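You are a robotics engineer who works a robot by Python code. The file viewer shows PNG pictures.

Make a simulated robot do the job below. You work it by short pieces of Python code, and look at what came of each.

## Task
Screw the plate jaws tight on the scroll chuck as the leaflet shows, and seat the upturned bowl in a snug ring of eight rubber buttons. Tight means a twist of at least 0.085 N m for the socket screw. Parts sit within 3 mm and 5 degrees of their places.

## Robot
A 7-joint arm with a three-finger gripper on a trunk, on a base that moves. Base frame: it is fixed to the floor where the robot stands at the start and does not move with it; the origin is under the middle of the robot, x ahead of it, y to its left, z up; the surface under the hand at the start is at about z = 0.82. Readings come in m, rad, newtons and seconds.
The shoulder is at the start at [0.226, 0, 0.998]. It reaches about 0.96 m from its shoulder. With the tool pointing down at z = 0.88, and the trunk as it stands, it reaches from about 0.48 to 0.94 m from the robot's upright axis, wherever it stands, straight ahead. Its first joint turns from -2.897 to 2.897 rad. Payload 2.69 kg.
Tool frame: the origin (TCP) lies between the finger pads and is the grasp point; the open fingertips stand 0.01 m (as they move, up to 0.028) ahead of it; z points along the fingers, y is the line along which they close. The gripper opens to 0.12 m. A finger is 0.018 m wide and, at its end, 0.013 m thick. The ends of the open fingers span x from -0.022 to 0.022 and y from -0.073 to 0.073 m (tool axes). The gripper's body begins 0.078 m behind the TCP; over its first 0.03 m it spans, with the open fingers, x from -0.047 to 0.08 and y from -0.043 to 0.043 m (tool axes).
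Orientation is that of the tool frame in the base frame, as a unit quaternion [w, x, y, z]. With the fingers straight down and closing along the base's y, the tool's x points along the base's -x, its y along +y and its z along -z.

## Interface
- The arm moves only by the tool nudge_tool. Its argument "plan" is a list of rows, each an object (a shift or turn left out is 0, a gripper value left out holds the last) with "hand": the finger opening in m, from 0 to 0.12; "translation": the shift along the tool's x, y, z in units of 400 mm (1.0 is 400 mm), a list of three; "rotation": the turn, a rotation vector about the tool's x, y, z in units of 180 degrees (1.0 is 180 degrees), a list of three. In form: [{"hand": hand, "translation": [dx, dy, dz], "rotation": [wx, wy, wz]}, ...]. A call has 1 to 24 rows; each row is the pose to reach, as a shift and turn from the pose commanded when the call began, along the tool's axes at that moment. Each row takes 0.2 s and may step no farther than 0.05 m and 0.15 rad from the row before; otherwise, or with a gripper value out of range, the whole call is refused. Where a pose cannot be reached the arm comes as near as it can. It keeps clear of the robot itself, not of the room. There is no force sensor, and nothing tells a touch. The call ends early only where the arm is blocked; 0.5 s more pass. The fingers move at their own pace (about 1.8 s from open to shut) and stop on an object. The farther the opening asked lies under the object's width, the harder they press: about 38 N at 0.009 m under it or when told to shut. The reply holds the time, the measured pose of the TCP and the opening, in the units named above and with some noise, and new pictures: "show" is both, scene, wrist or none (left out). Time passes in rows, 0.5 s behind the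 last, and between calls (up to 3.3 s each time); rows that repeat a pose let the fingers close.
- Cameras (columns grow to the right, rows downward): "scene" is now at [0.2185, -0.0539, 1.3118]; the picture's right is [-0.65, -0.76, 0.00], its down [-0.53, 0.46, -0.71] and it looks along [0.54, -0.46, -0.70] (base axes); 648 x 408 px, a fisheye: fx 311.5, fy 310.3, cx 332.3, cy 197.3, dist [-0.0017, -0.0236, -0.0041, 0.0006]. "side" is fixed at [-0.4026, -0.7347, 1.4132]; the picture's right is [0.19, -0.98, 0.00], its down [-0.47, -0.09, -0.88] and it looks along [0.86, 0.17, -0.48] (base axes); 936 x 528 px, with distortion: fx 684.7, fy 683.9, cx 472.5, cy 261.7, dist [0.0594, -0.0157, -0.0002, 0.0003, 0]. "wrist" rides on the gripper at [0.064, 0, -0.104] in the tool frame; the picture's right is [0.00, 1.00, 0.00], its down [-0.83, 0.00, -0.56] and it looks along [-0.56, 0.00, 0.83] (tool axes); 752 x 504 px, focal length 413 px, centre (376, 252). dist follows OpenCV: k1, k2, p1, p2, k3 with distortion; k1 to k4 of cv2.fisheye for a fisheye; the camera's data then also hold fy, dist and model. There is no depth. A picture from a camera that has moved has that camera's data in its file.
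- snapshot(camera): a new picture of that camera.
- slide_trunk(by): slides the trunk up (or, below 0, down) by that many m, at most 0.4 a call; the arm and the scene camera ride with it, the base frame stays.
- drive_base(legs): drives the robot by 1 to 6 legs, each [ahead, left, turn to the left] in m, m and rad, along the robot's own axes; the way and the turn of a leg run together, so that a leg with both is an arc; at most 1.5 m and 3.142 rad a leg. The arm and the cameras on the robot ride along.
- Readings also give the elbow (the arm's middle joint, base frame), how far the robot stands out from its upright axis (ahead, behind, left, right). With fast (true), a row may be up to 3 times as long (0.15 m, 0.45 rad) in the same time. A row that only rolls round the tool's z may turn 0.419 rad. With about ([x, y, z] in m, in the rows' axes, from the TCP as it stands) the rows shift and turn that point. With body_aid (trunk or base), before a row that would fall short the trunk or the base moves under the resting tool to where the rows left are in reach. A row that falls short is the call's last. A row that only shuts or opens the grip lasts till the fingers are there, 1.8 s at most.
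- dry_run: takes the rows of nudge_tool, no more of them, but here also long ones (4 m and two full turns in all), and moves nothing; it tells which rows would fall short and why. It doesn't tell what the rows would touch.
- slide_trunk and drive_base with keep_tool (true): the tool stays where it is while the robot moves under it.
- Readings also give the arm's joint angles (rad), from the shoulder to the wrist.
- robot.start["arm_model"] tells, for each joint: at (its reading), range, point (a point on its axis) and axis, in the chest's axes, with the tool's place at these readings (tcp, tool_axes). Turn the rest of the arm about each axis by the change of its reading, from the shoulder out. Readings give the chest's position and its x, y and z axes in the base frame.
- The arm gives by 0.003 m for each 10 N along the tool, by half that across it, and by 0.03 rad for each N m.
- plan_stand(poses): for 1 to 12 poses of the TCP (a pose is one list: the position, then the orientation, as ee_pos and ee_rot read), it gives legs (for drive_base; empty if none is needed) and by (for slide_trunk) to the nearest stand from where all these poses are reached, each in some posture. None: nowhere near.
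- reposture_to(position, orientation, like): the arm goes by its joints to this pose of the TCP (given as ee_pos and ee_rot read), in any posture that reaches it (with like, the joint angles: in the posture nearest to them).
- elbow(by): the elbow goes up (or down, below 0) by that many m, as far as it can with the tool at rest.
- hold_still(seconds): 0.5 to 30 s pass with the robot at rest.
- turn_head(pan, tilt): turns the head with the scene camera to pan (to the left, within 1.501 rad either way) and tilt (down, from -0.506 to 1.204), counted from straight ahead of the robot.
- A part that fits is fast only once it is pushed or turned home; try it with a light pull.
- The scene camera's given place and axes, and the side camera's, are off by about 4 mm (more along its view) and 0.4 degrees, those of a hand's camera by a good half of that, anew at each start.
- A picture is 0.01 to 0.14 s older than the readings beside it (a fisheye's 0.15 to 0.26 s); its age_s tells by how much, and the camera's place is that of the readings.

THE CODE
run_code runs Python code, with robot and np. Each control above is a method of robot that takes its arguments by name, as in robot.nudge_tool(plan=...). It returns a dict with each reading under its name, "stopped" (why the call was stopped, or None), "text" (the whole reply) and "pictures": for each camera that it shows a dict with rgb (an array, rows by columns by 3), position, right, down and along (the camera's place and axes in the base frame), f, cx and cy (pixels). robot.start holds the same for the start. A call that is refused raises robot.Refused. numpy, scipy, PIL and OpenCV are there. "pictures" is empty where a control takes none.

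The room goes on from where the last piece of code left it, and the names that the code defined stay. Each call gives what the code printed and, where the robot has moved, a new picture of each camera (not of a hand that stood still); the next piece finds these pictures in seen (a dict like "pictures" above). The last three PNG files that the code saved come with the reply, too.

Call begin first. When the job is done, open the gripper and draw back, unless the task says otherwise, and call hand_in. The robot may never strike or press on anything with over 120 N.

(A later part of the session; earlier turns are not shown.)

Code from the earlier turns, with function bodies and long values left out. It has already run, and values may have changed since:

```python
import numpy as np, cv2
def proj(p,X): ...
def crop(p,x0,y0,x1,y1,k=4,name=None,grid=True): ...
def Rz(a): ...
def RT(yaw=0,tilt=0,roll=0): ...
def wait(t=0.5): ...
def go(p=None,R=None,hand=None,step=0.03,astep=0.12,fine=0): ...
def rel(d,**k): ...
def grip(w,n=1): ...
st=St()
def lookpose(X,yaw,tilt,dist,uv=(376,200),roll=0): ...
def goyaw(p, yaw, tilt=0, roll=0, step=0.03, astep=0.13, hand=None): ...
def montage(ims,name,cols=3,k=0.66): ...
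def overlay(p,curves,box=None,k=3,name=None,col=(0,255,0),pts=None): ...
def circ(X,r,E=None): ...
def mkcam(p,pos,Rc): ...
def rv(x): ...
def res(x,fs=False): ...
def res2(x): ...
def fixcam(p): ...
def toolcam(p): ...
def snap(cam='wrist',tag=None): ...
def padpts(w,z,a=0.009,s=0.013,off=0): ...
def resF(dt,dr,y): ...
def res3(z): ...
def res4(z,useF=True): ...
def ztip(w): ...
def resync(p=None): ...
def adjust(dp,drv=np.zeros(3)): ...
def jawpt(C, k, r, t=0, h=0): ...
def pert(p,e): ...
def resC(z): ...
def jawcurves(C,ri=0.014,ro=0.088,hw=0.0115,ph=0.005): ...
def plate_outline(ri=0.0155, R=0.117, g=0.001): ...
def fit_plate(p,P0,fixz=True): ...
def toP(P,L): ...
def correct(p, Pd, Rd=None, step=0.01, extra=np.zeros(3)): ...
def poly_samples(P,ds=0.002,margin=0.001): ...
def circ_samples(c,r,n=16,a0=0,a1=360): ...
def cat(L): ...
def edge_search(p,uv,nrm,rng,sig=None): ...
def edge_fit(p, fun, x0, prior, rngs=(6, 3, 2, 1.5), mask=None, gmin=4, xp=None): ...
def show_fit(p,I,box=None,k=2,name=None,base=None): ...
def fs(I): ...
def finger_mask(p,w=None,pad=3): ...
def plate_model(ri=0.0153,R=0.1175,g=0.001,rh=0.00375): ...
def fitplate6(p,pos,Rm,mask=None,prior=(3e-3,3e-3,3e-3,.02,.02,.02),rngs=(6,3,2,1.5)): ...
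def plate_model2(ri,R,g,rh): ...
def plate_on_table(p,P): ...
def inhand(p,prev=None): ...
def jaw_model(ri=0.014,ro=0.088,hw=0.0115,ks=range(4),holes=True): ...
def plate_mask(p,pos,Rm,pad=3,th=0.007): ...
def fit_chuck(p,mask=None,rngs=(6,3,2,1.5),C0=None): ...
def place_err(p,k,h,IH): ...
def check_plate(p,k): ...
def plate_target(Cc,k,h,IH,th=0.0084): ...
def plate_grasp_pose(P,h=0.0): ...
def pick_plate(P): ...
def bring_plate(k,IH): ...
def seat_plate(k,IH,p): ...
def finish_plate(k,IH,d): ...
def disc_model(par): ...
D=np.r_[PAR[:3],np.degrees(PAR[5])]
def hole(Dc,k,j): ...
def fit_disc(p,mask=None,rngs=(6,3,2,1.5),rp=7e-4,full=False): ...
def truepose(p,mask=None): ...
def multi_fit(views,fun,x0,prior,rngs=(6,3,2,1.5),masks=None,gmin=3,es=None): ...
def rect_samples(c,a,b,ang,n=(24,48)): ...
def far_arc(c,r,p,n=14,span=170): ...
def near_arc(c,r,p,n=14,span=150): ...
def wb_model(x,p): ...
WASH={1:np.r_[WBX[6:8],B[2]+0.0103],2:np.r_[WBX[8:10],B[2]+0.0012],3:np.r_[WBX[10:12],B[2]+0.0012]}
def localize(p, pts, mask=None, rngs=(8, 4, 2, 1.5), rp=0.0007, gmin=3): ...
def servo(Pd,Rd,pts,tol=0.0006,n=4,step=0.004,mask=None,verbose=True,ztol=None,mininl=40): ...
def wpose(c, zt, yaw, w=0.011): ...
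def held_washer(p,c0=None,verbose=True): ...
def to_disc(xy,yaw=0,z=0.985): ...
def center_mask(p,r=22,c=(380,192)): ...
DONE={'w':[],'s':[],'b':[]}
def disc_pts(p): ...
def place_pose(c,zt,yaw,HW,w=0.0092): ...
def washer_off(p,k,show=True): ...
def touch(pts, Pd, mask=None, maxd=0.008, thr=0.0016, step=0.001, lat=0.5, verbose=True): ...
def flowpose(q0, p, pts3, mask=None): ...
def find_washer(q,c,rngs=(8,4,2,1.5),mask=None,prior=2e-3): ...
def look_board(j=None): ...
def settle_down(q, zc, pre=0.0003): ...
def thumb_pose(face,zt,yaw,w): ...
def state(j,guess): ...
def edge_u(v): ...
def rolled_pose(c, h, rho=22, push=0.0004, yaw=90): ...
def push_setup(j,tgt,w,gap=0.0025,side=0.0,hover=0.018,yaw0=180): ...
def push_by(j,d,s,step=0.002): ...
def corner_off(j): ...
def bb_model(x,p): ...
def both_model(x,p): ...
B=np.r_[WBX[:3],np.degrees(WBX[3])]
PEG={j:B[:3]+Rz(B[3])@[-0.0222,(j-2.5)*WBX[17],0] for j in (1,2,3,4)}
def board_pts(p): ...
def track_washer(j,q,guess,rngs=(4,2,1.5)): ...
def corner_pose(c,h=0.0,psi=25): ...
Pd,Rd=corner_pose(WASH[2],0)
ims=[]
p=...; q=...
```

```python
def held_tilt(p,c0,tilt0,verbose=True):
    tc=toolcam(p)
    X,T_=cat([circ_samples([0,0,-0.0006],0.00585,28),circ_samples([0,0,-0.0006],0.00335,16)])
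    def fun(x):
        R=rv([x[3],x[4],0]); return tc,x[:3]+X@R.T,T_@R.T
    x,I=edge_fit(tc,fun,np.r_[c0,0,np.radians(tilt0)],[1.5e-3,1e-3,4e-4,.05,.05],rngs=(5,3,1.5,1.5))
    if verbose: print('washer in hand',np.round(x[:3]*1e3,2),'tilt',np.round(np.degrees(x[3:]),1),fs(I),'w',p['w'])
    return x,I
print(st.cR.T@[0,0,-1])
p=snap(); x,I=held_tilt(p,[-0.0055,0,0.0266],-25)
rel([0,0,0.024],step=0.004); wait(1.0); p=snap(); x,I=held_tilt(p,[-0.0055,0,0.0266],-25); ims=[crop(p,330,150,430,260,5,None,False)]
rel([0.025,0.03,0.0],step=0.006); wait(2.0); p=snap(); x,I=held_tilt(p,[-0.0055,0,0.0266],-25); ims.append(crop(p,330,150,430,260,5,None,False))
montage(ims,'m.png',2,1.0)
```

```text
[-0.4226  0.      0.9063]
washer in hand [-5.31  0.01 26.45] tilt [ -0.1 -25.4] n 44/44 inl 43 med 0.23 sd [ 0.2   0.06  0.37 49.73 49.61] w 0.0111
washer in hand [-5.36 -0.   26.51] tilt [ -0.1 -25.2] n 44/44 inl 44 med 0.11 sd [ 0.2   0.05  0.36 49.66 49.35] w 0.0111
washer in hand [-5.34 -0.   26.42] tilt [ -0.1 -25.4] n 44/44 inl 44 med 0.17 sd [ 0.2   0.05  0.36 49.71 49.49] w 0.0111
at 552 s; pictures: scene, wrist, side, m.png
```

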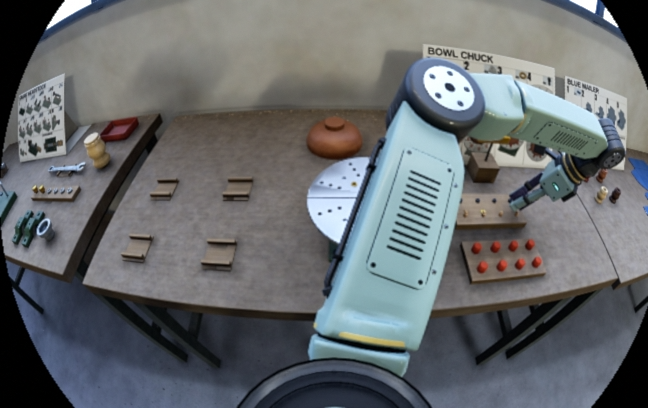

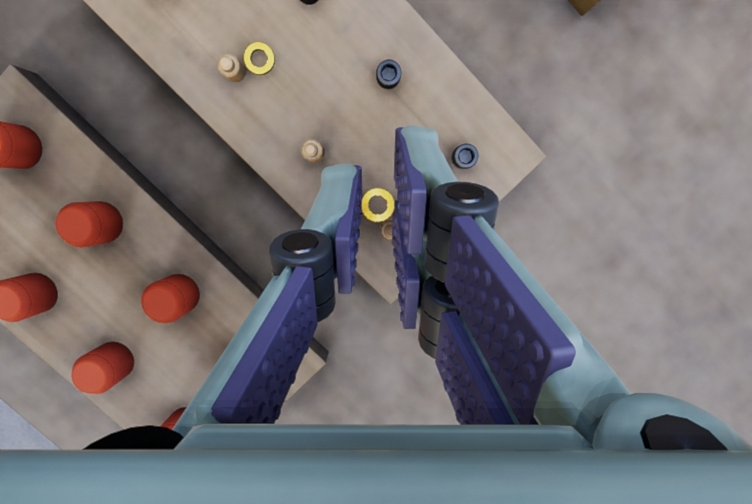

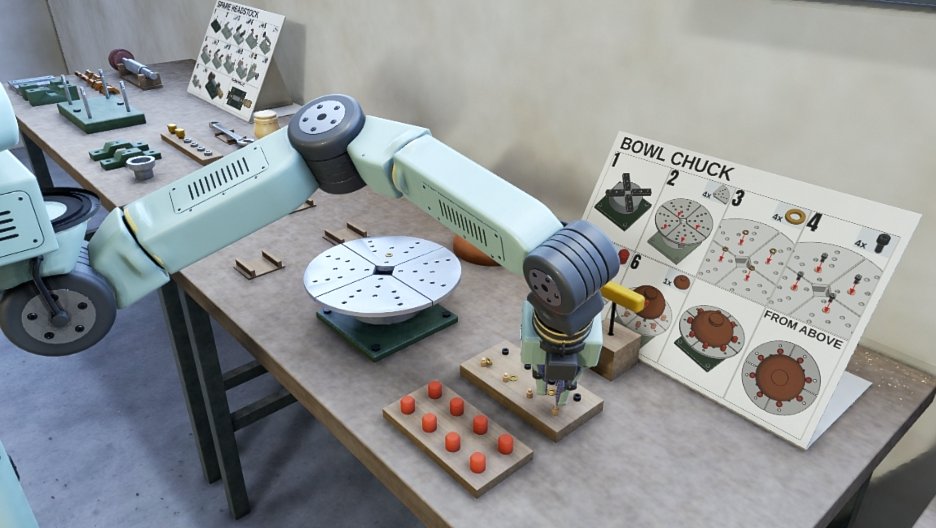

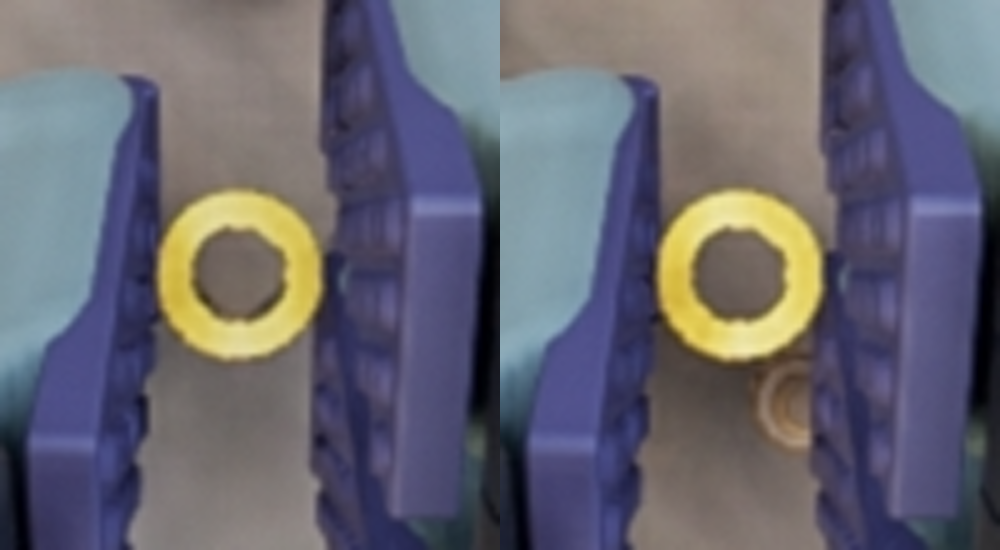

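```python
HW=np.array([-0.00535,0.0,0.0265])
rel([0,0,0.075],step=0.012)
goyaw(np.array([0.64,-0.33,0.975]),180,0,0,step=0.015,astep=0.08)
def hold_pose(c,zc,yaw,HW):
    R=RT(yaw); return np.array([c[0],c[1],zc])-R@HW,R
h=hole(D,1,1)
Pd,Rd=hold_pose(h,D[2]+0.040,180,HW); goyaw(Pd,180,0,0,step=0.02)
Pd,Rd=hold_pose(h,D[2]+0.012,180,HW); go(Pd,Rd,step=0.008)
mk=lambda p:center_mask(p,24,(378,205))
q,d=servo(Pd,Rd,disc_pts,tol=0.0006,ztol=0.001,mask=mk)
x,I=held_tilt(q,HW,-25)
u=proj(q,h); overlay(q,[circ(h,0.0033)],(300,130,460,290),5,'w.png')
```

```text
servo need [-0.69  0.11 -2.29] [-0.3   0.03  0.18] inl 274 / 395 e [-0.9 -1.1 -0.1]
  servo need [0.42 1.06 0.74] [-0.21  0.1   0.11] inl 271 / 392 e [-0.6 -0.8  0.4]
  servo need [ 0.41 -0.71 -0.23] [-0.01  0.14  0.06] inl 250 / 391 e [-0.6 -0.9  0.3]
  servo need [0.36 0.53 0.73] [-0.13  0.13  0.14] inl 261 / 390 e [-0.6 -0.1  0.4]
washer in hand [-5.3  0.  26.4] tilt [ -0.1 -25.3] n 44/44 inl 42 med 0.19 sd [ 0.2   0.06  0.37 49.71 49.53] w 0.0111
at 565 s; pictures: scene, wrist, side, w.png
```

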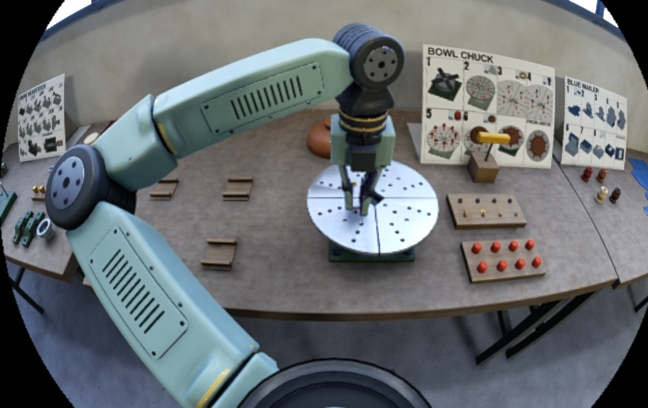

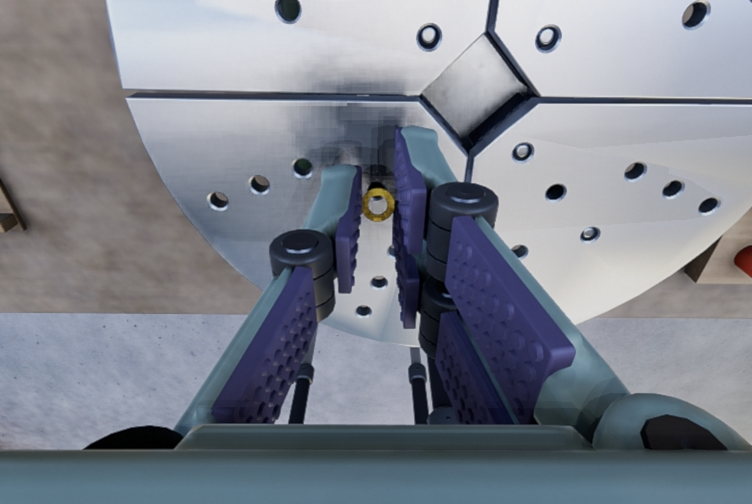

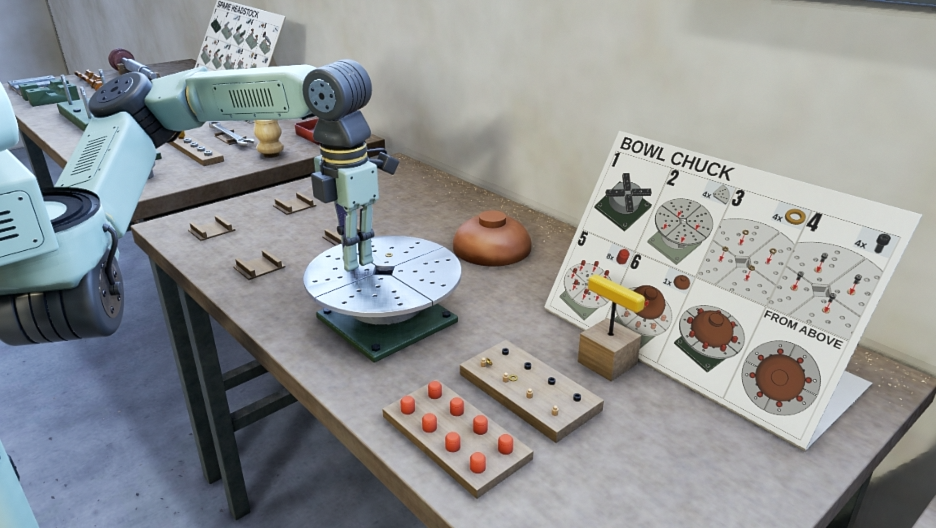

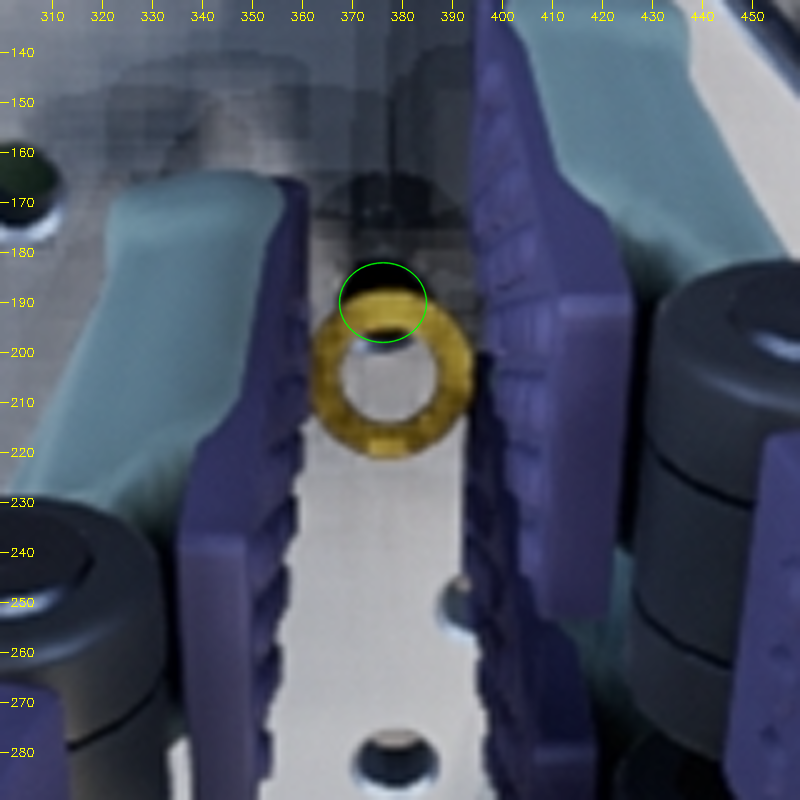

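```python
HW=np.array([-0.0053,0.0,0.0264])
Pd,Rd=hold_pose(h+[0.0005,0,0],D[2]+0.0055,180,HW)
rel([0.0005,0.0003,-0.006],step=0.003)
q,d=servo(Pd,Rd,disc_pts,tol=0.0006,ztol=0.001,mask=mk,n=3)
x,I=held_tilt(q,HW,-25)
print('washer - hole',np.round((q['TP']+q['TR']@x[:3]-h)*1e3,2))
overlay(q,[circ(h,0.0033)],(300,130,460,290),5,'w.png')
```

```text
servo need [-0.22 -1.25  0.28] [-0.12  0.17  0.09] inl 259 / 385 e [-0.1 -0.9 -0.4]
  servo need [-0.21  0.2   0.29] [-0.18  0.11  0.07] inl 253 / 391 e [-0.8 -0.2  1. ]
washer in hand [-5.32  0.02 26.31] tilt [ -0.1 -25.3] n 44/44 inl 42 med 0.18 sd [ 0.2   0.06  0.37 49.7  49.44] w 0.0111
washer - hole [ 0.74 -0.13  5.29]
at 567 s; pictures: scene, wrist, side, w.png
```

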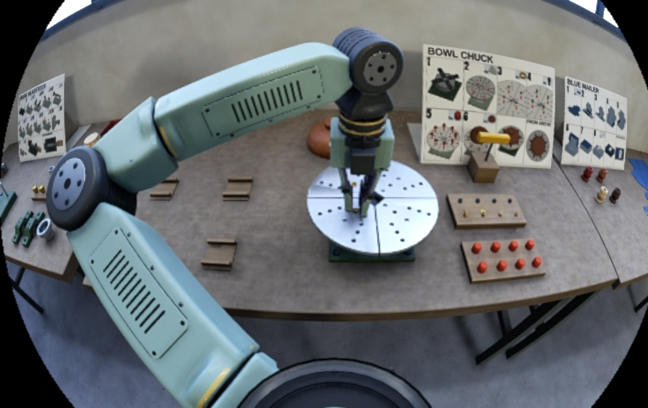

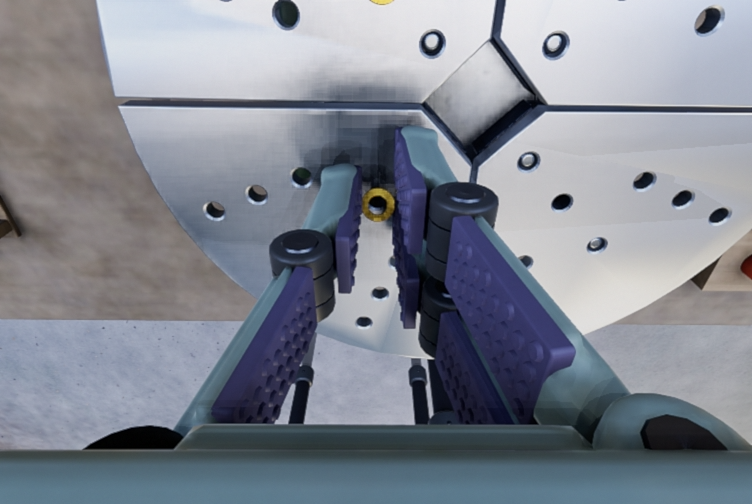

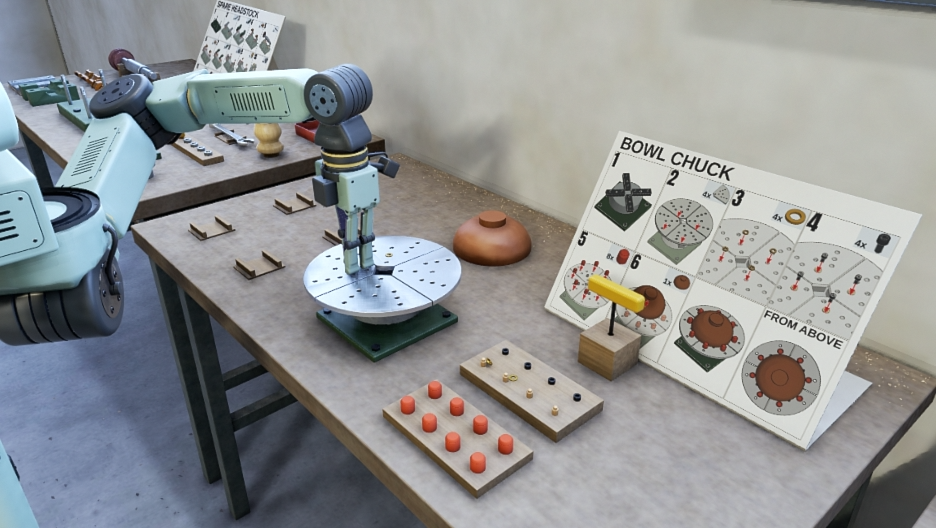

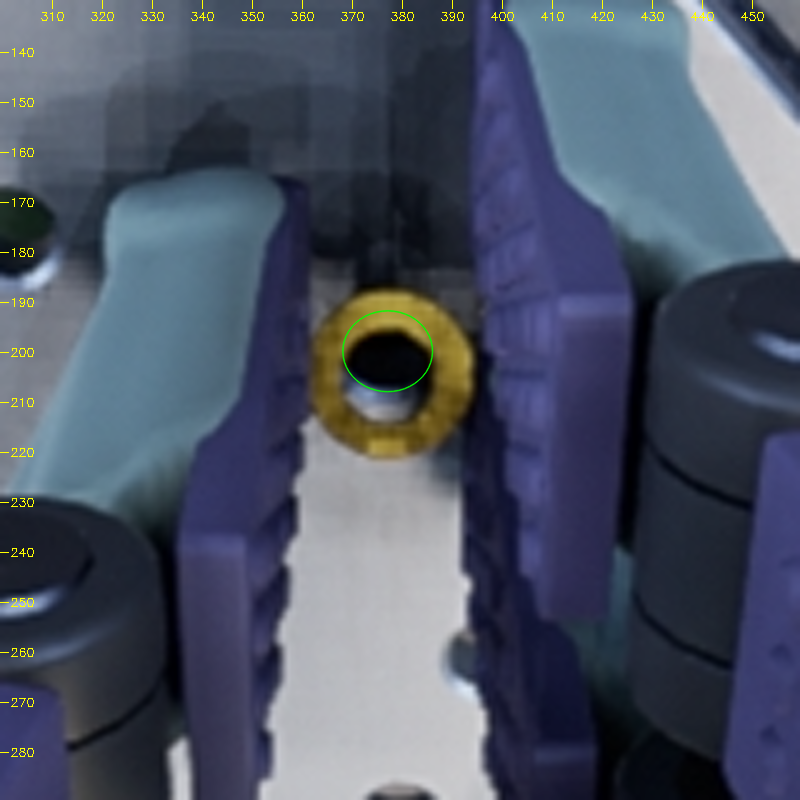

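```python
rel([0,0,-0.002],step=0.001); wait(); p=snap(); q=localize(p,disc_pts,mk(p)); x,I=held_tilt(q,HW,-25)
e=(q['TP']+q['TR']@x[:3]-h)*1e3; print('washer - hole',np.round(e,2))
ims=[crop(q,330,150,430,260,5,None,False)]
if abs(e[0]-0.5)<0.8 and abs(e[1])<0.7 and e[2]<4.3:
    grip(0.0135); wait(); p=snap(); ims.append(crop(p,330,150,430,260,5,None,False)); print(st.w)
    rel([0,0,0.012],step=0.003); wait(); p=snap(); x,im=washer_off(p,1); ims.append(im)
montage(ims,'m.png',3,1.0)
```

```text
washer in hand [-5.34  0.04 26.32] tilt [ -0.1 -25.3] n 44/44 inl 42 med 0.18 sd [ 0.2   0.06  0.37 49.69 49.42] w 0.0111
washer - hole [ 0.74 -0.21  4.33]
at 569 s; pictures: scene, wrist, side, m.png
```

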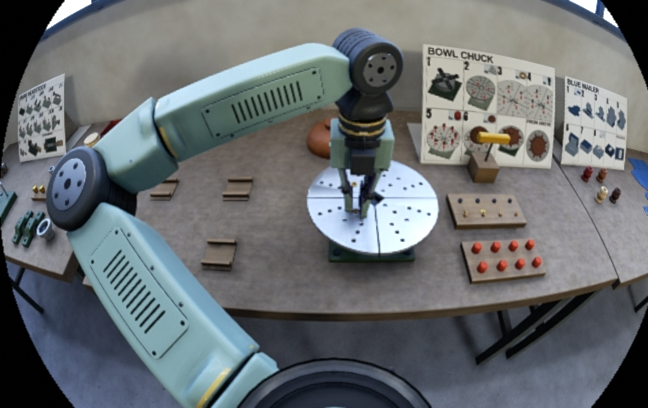

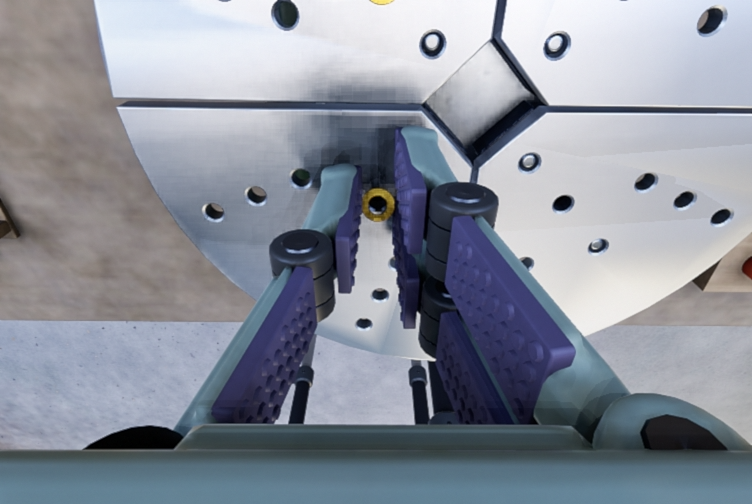

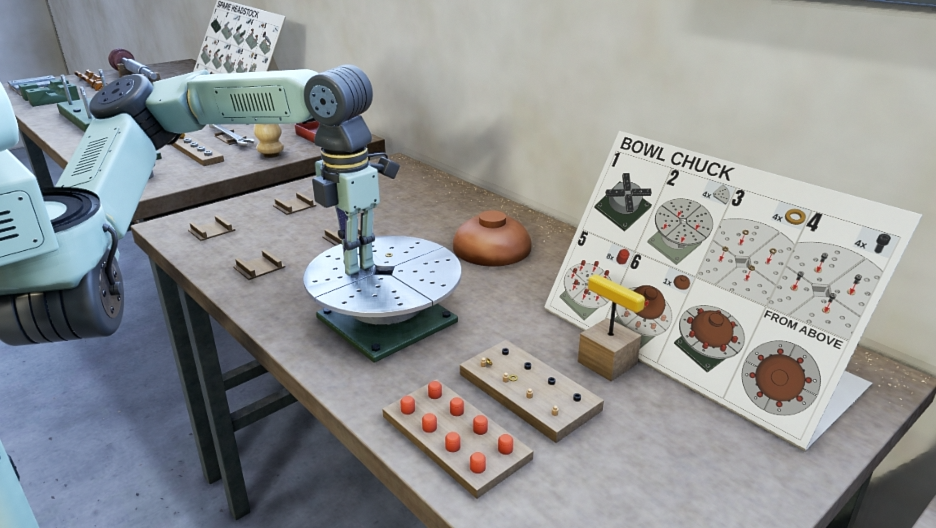

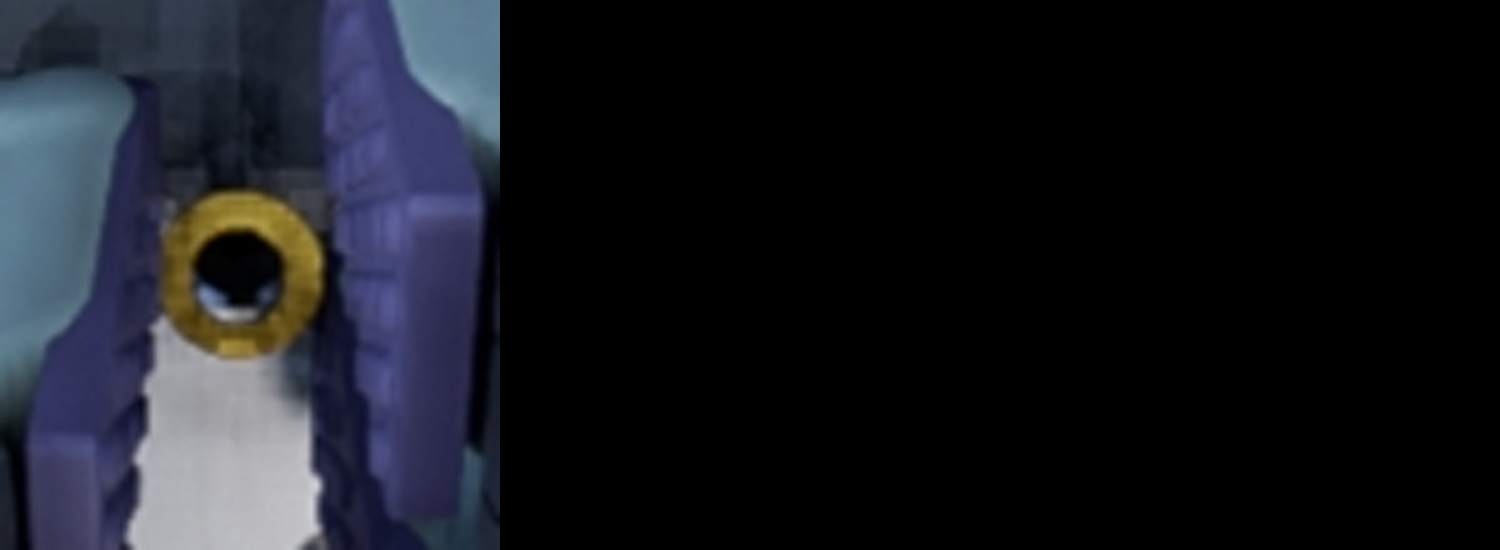

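```python
rel([0,0,-0.001],step=0.001); wait(); p=snap(); q=localize(p,disc_pts,mk(p)); x,I=held_tilt(q,HW,-25)
e=(q['TP']+q['TR']@x[:3]-h)*1e3; print('washer - hole',np.round(e,2))
ims=[crop(q,330,150,430,260,5,None,False)]
if abs(e[0]-0.5)<0.9 and abs(e[1])<0.9 and e[2]<4.5:
    grip(0.0135); wait(); p=snap(); ims.append(crop(p,330,150,430,260,5,None,False)); print(st.w)
    rel([0,0,0.012],step=0.003); wait(); p=snap(); x,im=washer_off(p,1); ims.append(im)
montage(ims,'m.png',3,1.0)
```

```text
washer in hand [-5.34  0.03 26.35] tilt [ -0.  -25.1] n 43/44 inl 40 med 0.20 sd [ 0.2   0.06  0.37 49.65 49.35] w 0.0111
washer - hole [ 0.22 -0.03  3.46]
0.0132
washer 1 off [-0.78  0.1 ] n 48/48 inl 42 med 0.27 sd [0.07 0.06]
at 573 s; pictures: scene, wrist, side, m.png
```

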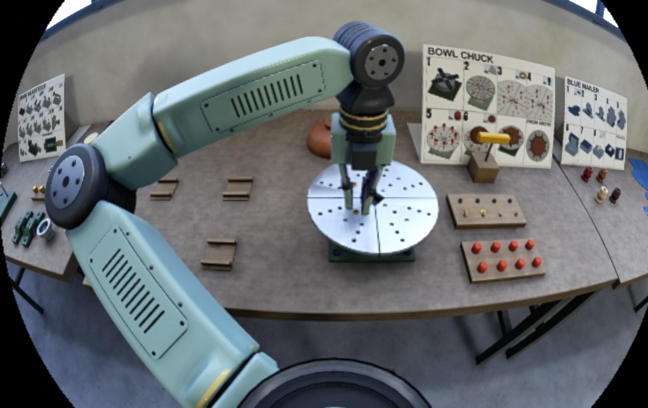

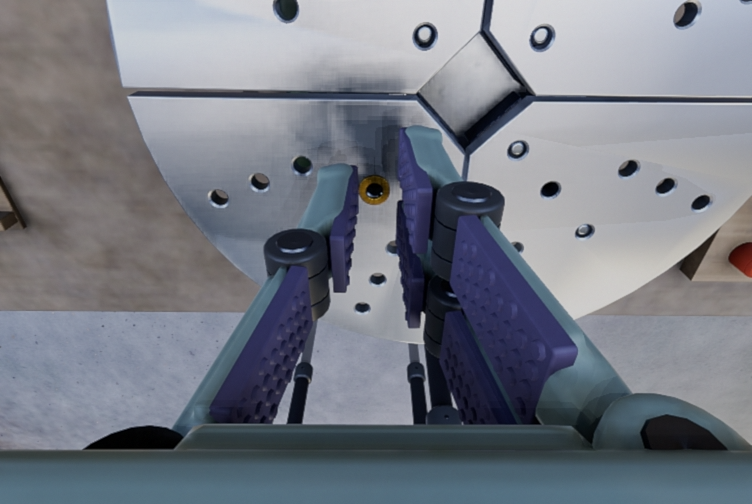

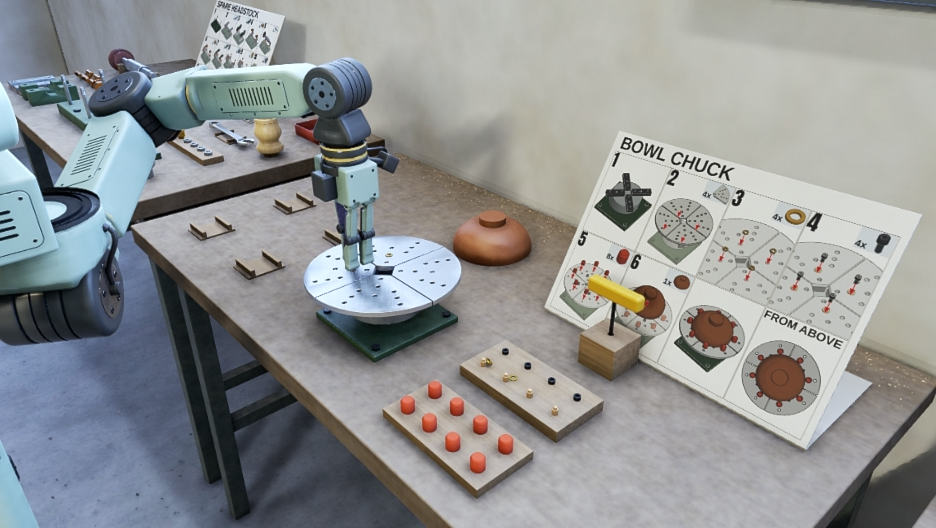

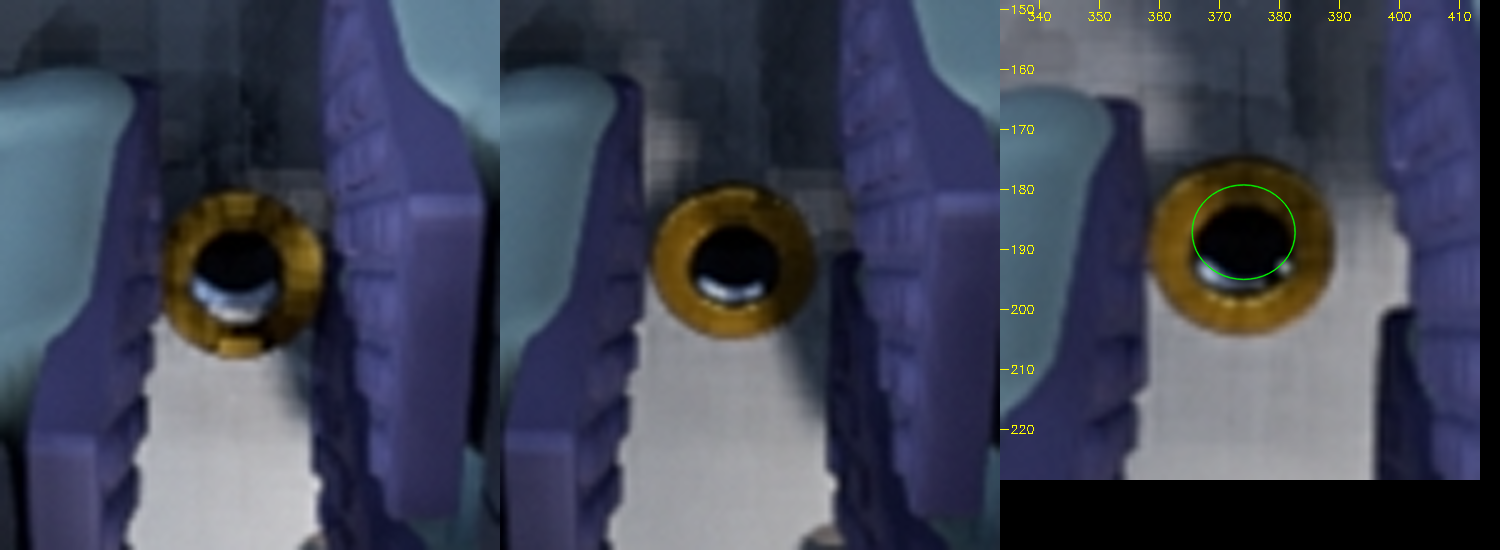

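```python
DONE['w']=[0,1]
rel([0,0,0.05],step=0.015)
X4=np.array([0.645,-0.276,0.841])
views=[]
for yaw,tilt in [(180,0),(90,0),(0,0)]:
    P,R=lookpose(X4,yaw,tilt,0.19,(376,170))
    tipz=min((P+R@[sx*0.022,sy*0.02,0.029])[2] for sx in(-1,1) for sy in(-1,1)); print(yaw,P,tipz)
    if not views: goyaw(np.array([P[0],P[1],0.99]),yaw,tilt,0,step=0.03,hand=0.03)
    goyaw(P,yaw,tilt,0,step=0.02); views.append(look_board())
ims=[]
for q in views:
    u=proj(q,X4).astype(int); ims.append(crop(q,u[0]-35,u[1]-35,u[0]+35,u[1]+35,8,None,True))
montage(ims,'m.png',3,1.0)
```

```text
180 [ 0.6535 -0.2761  0.9139] 0.8848672428131212
90 [ 0.6449 -0.2845  0.9139] 0.8848672428131212
0 [ 0.6365 -0.2759  0.9139] 0.8848672428131212
at 586 s; pictures: scene, wrist, side, m.png
```

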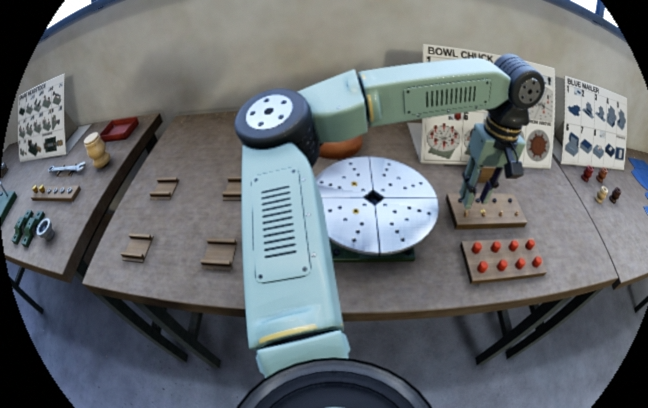

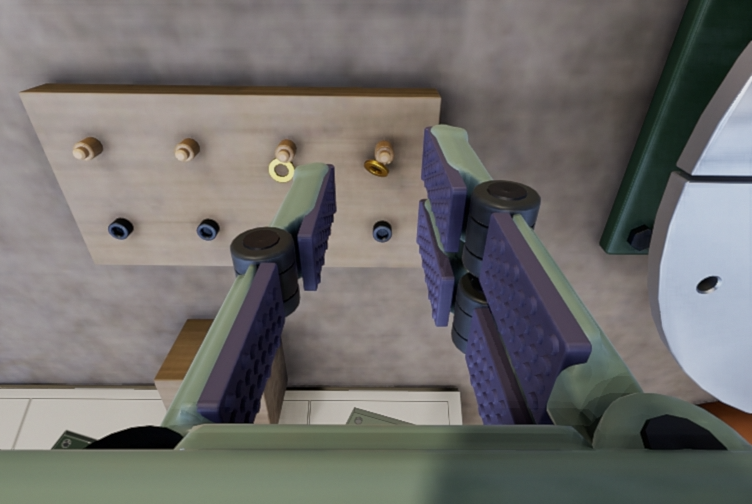

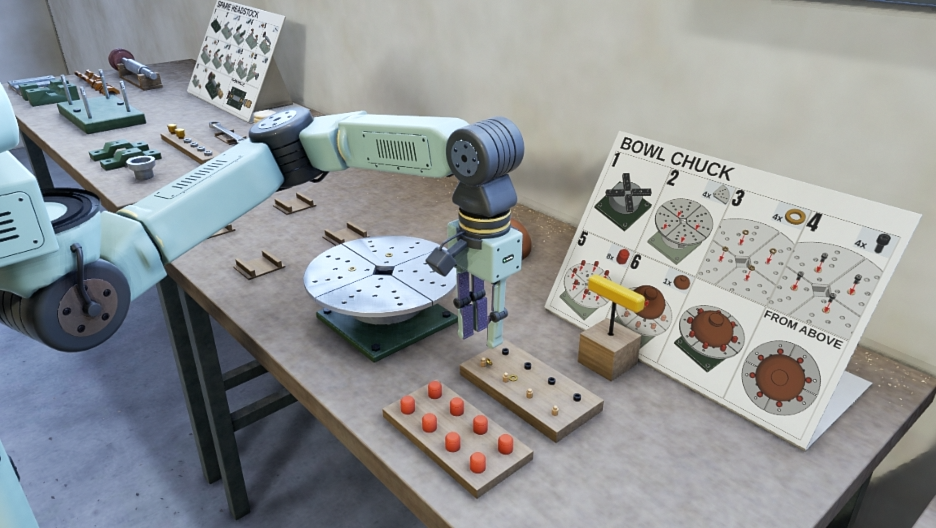

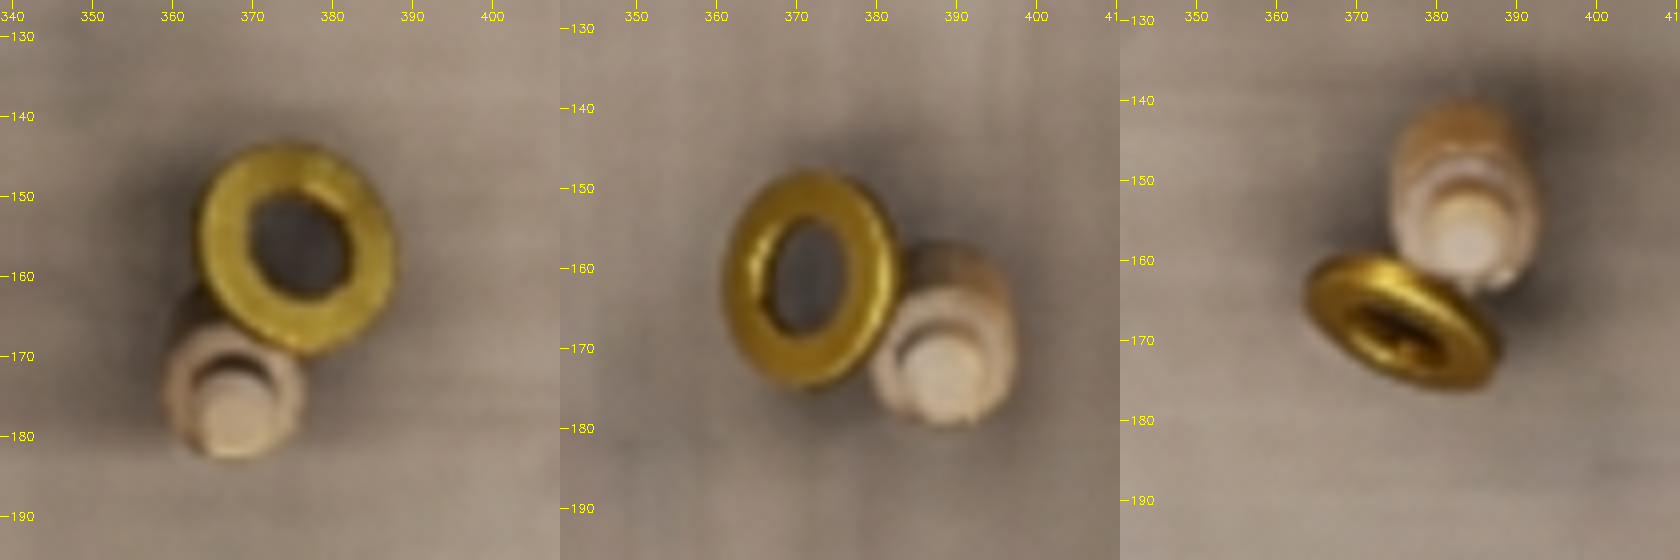

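```python
import cv2
from scipy.optimize import least_squares
def ysupport(q,X,r=22,k=6):
    u=proj(q,X).astype(int); im=q['rgb'][u[1]-r:u[1]+r,u[0]-r:u[0]+r].astype(np.float32)+8
    im=cv2.resize(im,None,fx=k,fy=k,interpolation=cv2.INTER_CUBIC); s=(im[...,1]-im[...,2])/(im[...,1]+im[...,2])
    m=(s>0.33).astype(np.uint8); n,lab,stt,cen=cv2.connectedComponentsWithStats(m); m=lab==(1+np.argmax(stt[1:,4]))
    yy,xx=np.nonzero(m); P=np.c_[(xx+0.5)/k-0.5+u[0]-r,(yy+0.5)/k-0.5+u[1]-r]
    a=np.linspace(0,2*np.pi,36,endpoint=False); Dn=np.c_[np.cos(a),np.sin(a)]
    return Dn,(P@Dn.T).max(0),m
def wmodel(x,R0=0.0059):
    R=Rz(x[3])@rv([0,x[4],0]); a=np.linspace(0,2*np.pi,72,endpoint=False)
    P=np.r_[np.c_[R0*np.cos(a),R0*np.sin(a),0*a+0.0005],np.c_[R0*np.cos(a),R0*np.sin(a),0*a-0.0005]]
    return x[:3]+P@R.T,R
def fit_lean(views,x0):
    S=[ysupport(q,x0[:3]) for q in views]
    def res(x): return np.concatenate([(proj(q,wmodel(x,x[5])[0])@s[0].T).max(0)-s[1] for q,s in zip(views,S)])
    r=least_squares(res,np.r_[x0,0.0059],x_scale=[1e-3]*3+[.1,.1,1e-3],loss='soft_l1',f_scale=0.4); print(r.x[:3],np.degrees(r.x[3:5]),r.x[5],np.abs(r.fun).mean()); return r.x
x4=fit_lean(views,np.r_[0.647,-0.277,0.842,np.radians(-25),np.radians(55)])
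print('peg',PEG[4],'rel',np.round(Rz(-x4[3])@(np.array(PEG[4])-x4[:3])*1e3,2),'height',(x4[2]-B[2])*1e3)
ims=[]
for q in views:
    u=proj(q,x4[:3]).astype(int); P,_=wmodel(x4,x4[5]); ims.append(overlay(q,[P[:72],P[72:]],(u[0]-30,u[1]-30,u[0]+30,u[1]+30),8))
montage(ims,'m.png',3,1.0)
```

```text
[ 0.6471 -0.2763  0.8406] [-1857.5351    43.266 ] 0.005639800837465719 0.27854510587678966
peg [ 0.6396 -0.2731  0.8358] rel [-8.08 -1.3  -4.81] height 4.814606327983473
at 586 s; pictures: m.png
```

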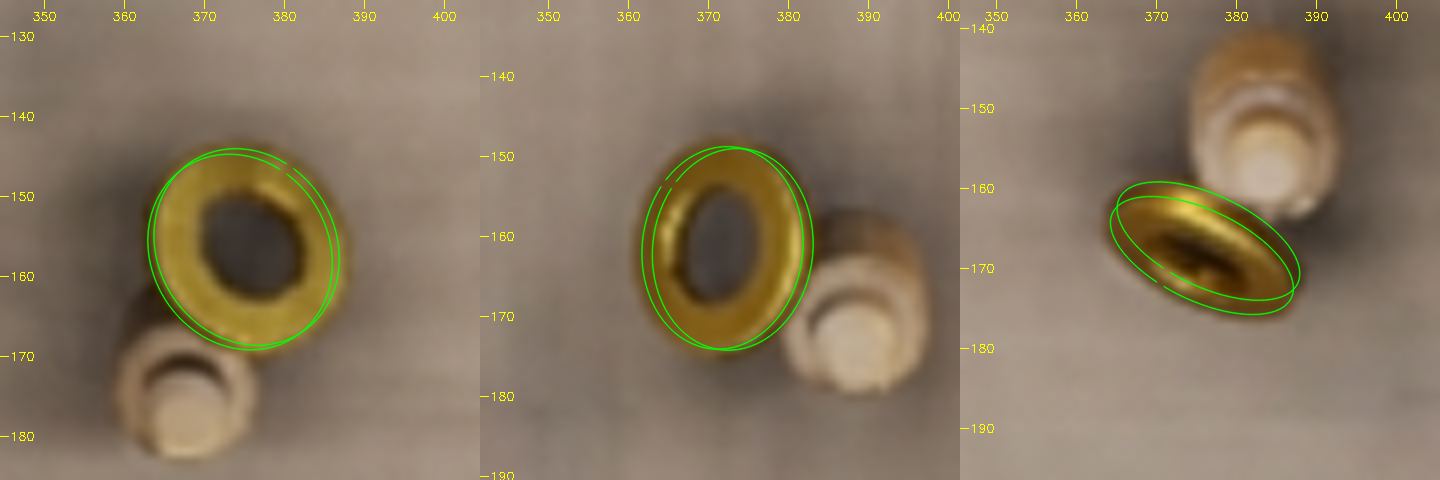

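```python
W4=x4[:3].copy(); yaw=151
HW0=np.array([-0.0063,0,0.0247])
Pd,Rd=hold_pose(W4,W4[2]+0.015,yaw,HW0)
goyaw(Pd+[0,0,0.025],yaw,0,0,step=0.02,hand=0.02); go(Pd,Rd,step=0.008)
q,d=servo(Pd,Rd,board_pts,tol=0.0006,ztol=0.001)
print('washer in tool',np.round(q['TR'].T@(W4-q['TP'])*1e3,2),'peg',np.round(q['TR'].T@(np.array(PEG[4])-q['TP'])*1e3,2))
P,_=wmodel(x4,x4[5]); overlay(q,[P[:72],P[72:]],(300,130,460,290),5,'w.png')
```

```text
servo need [ 0.12  0.71 -0.03] [-0.15 -0.16  0.24] inl 181 / 201 e [ 0.1  0.5 -0.6]
  servo need [ 0.18 -0.77 -0.04] [-0.17 -0.12  0.26] inl 187 / 203 e [ 1.9  0.3 -0.7]
  servo need [ 0.14  0.24 -0.11] [-0.13 -0.09  0.18] inl 172 / 203 e [ 0.9 -0.   0.4]
washer in tool [-6.2  -0.21 39.82] peg [-14.33   0.64  44.66]
at 595 s; pictures: scene, wrist, side, w.png
```

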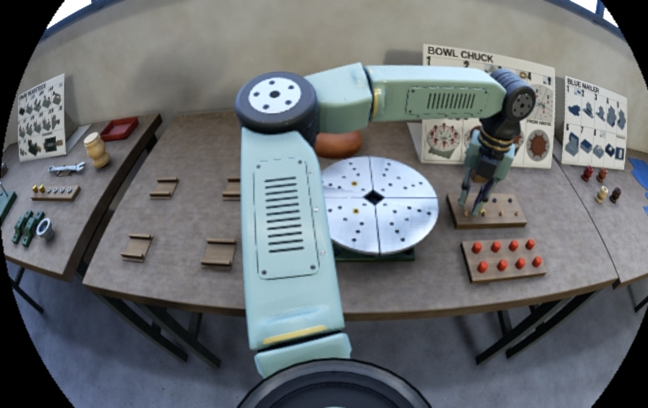

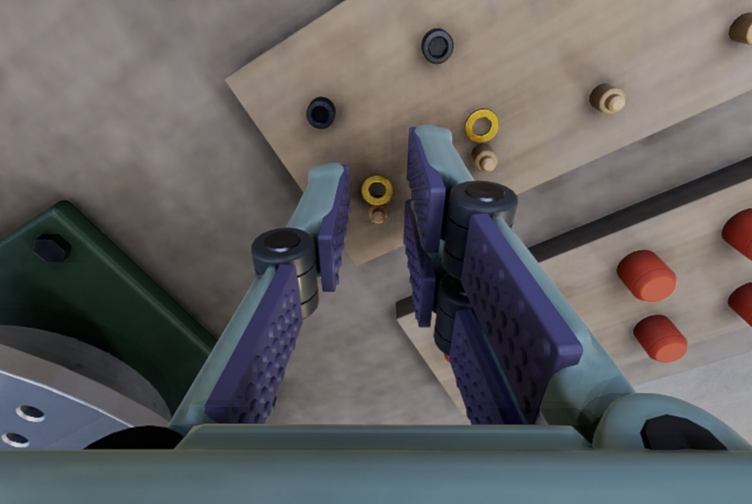

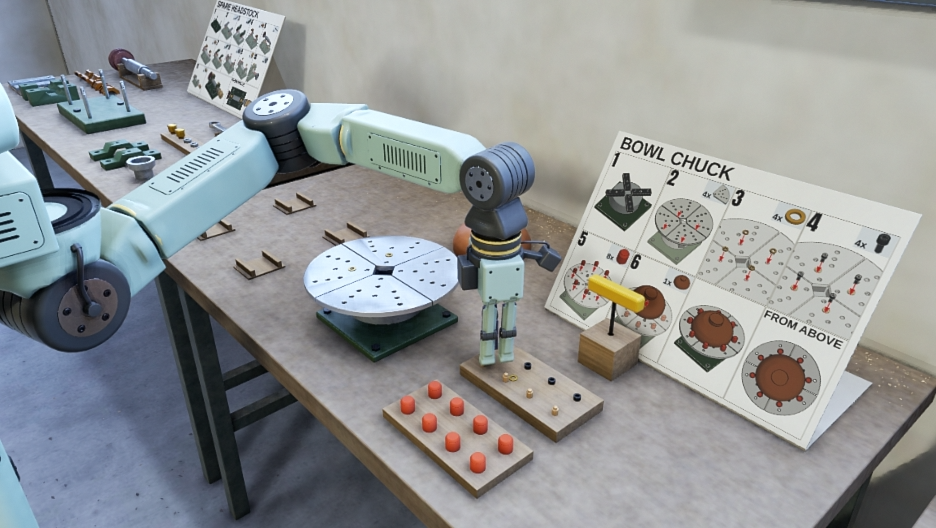

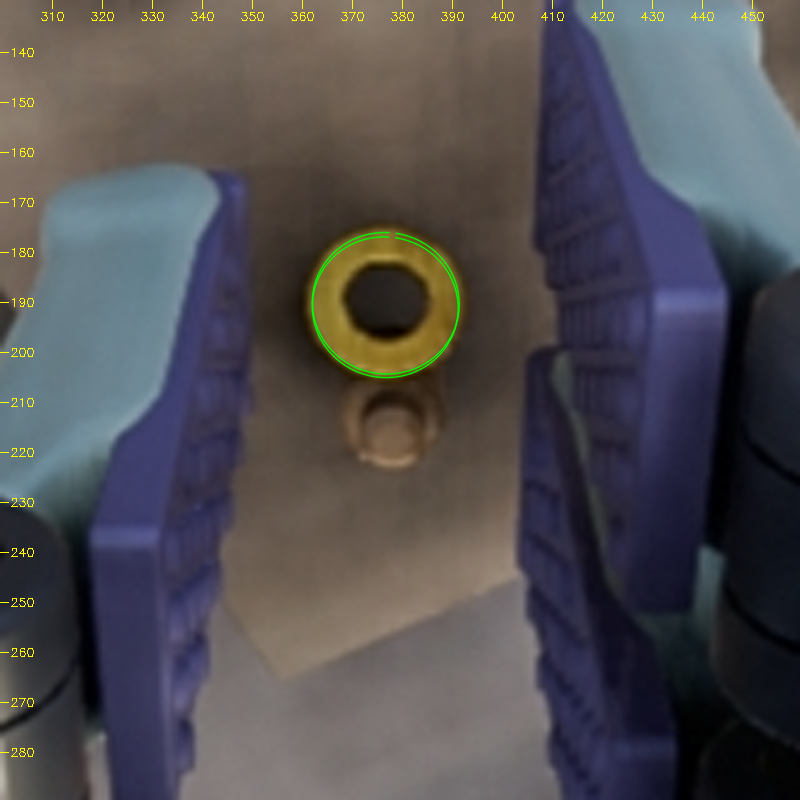

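```python
Pd,Rd=hold_pose(W4,W4[2],yaw,[-0.0063,0,0.0252])
rel([0,0,-0.012],step=0.003); q=look_board(); d=Pd-q['TP']; print(np.round(d*1e3,2))
rel(np.r_[np.where(abs(d[:2])>0.0006,d[:2],0),d[2]+0.0003],step=0.002); q=look_board()
print('washer in tool',np.round(q['TR'].T@(W4-q['TP'])*1e3,2),'peg',np.round(q['TR'].T@(np.array(PEG[4])-q['TP'])*1e3,2))
P,_=wmodel(x4,x4[5]); overlay(q,[P[:72],P[72:]],(300,130,460,290),5,'w.png')
```

```text
[ 0.32  0.22 -2.47]
washer in tool [-5.76  0.1  26.16] peg [-13.89   0.95  31.  ]
at 598 s; pictures: scene, wrist, side, w.png
```

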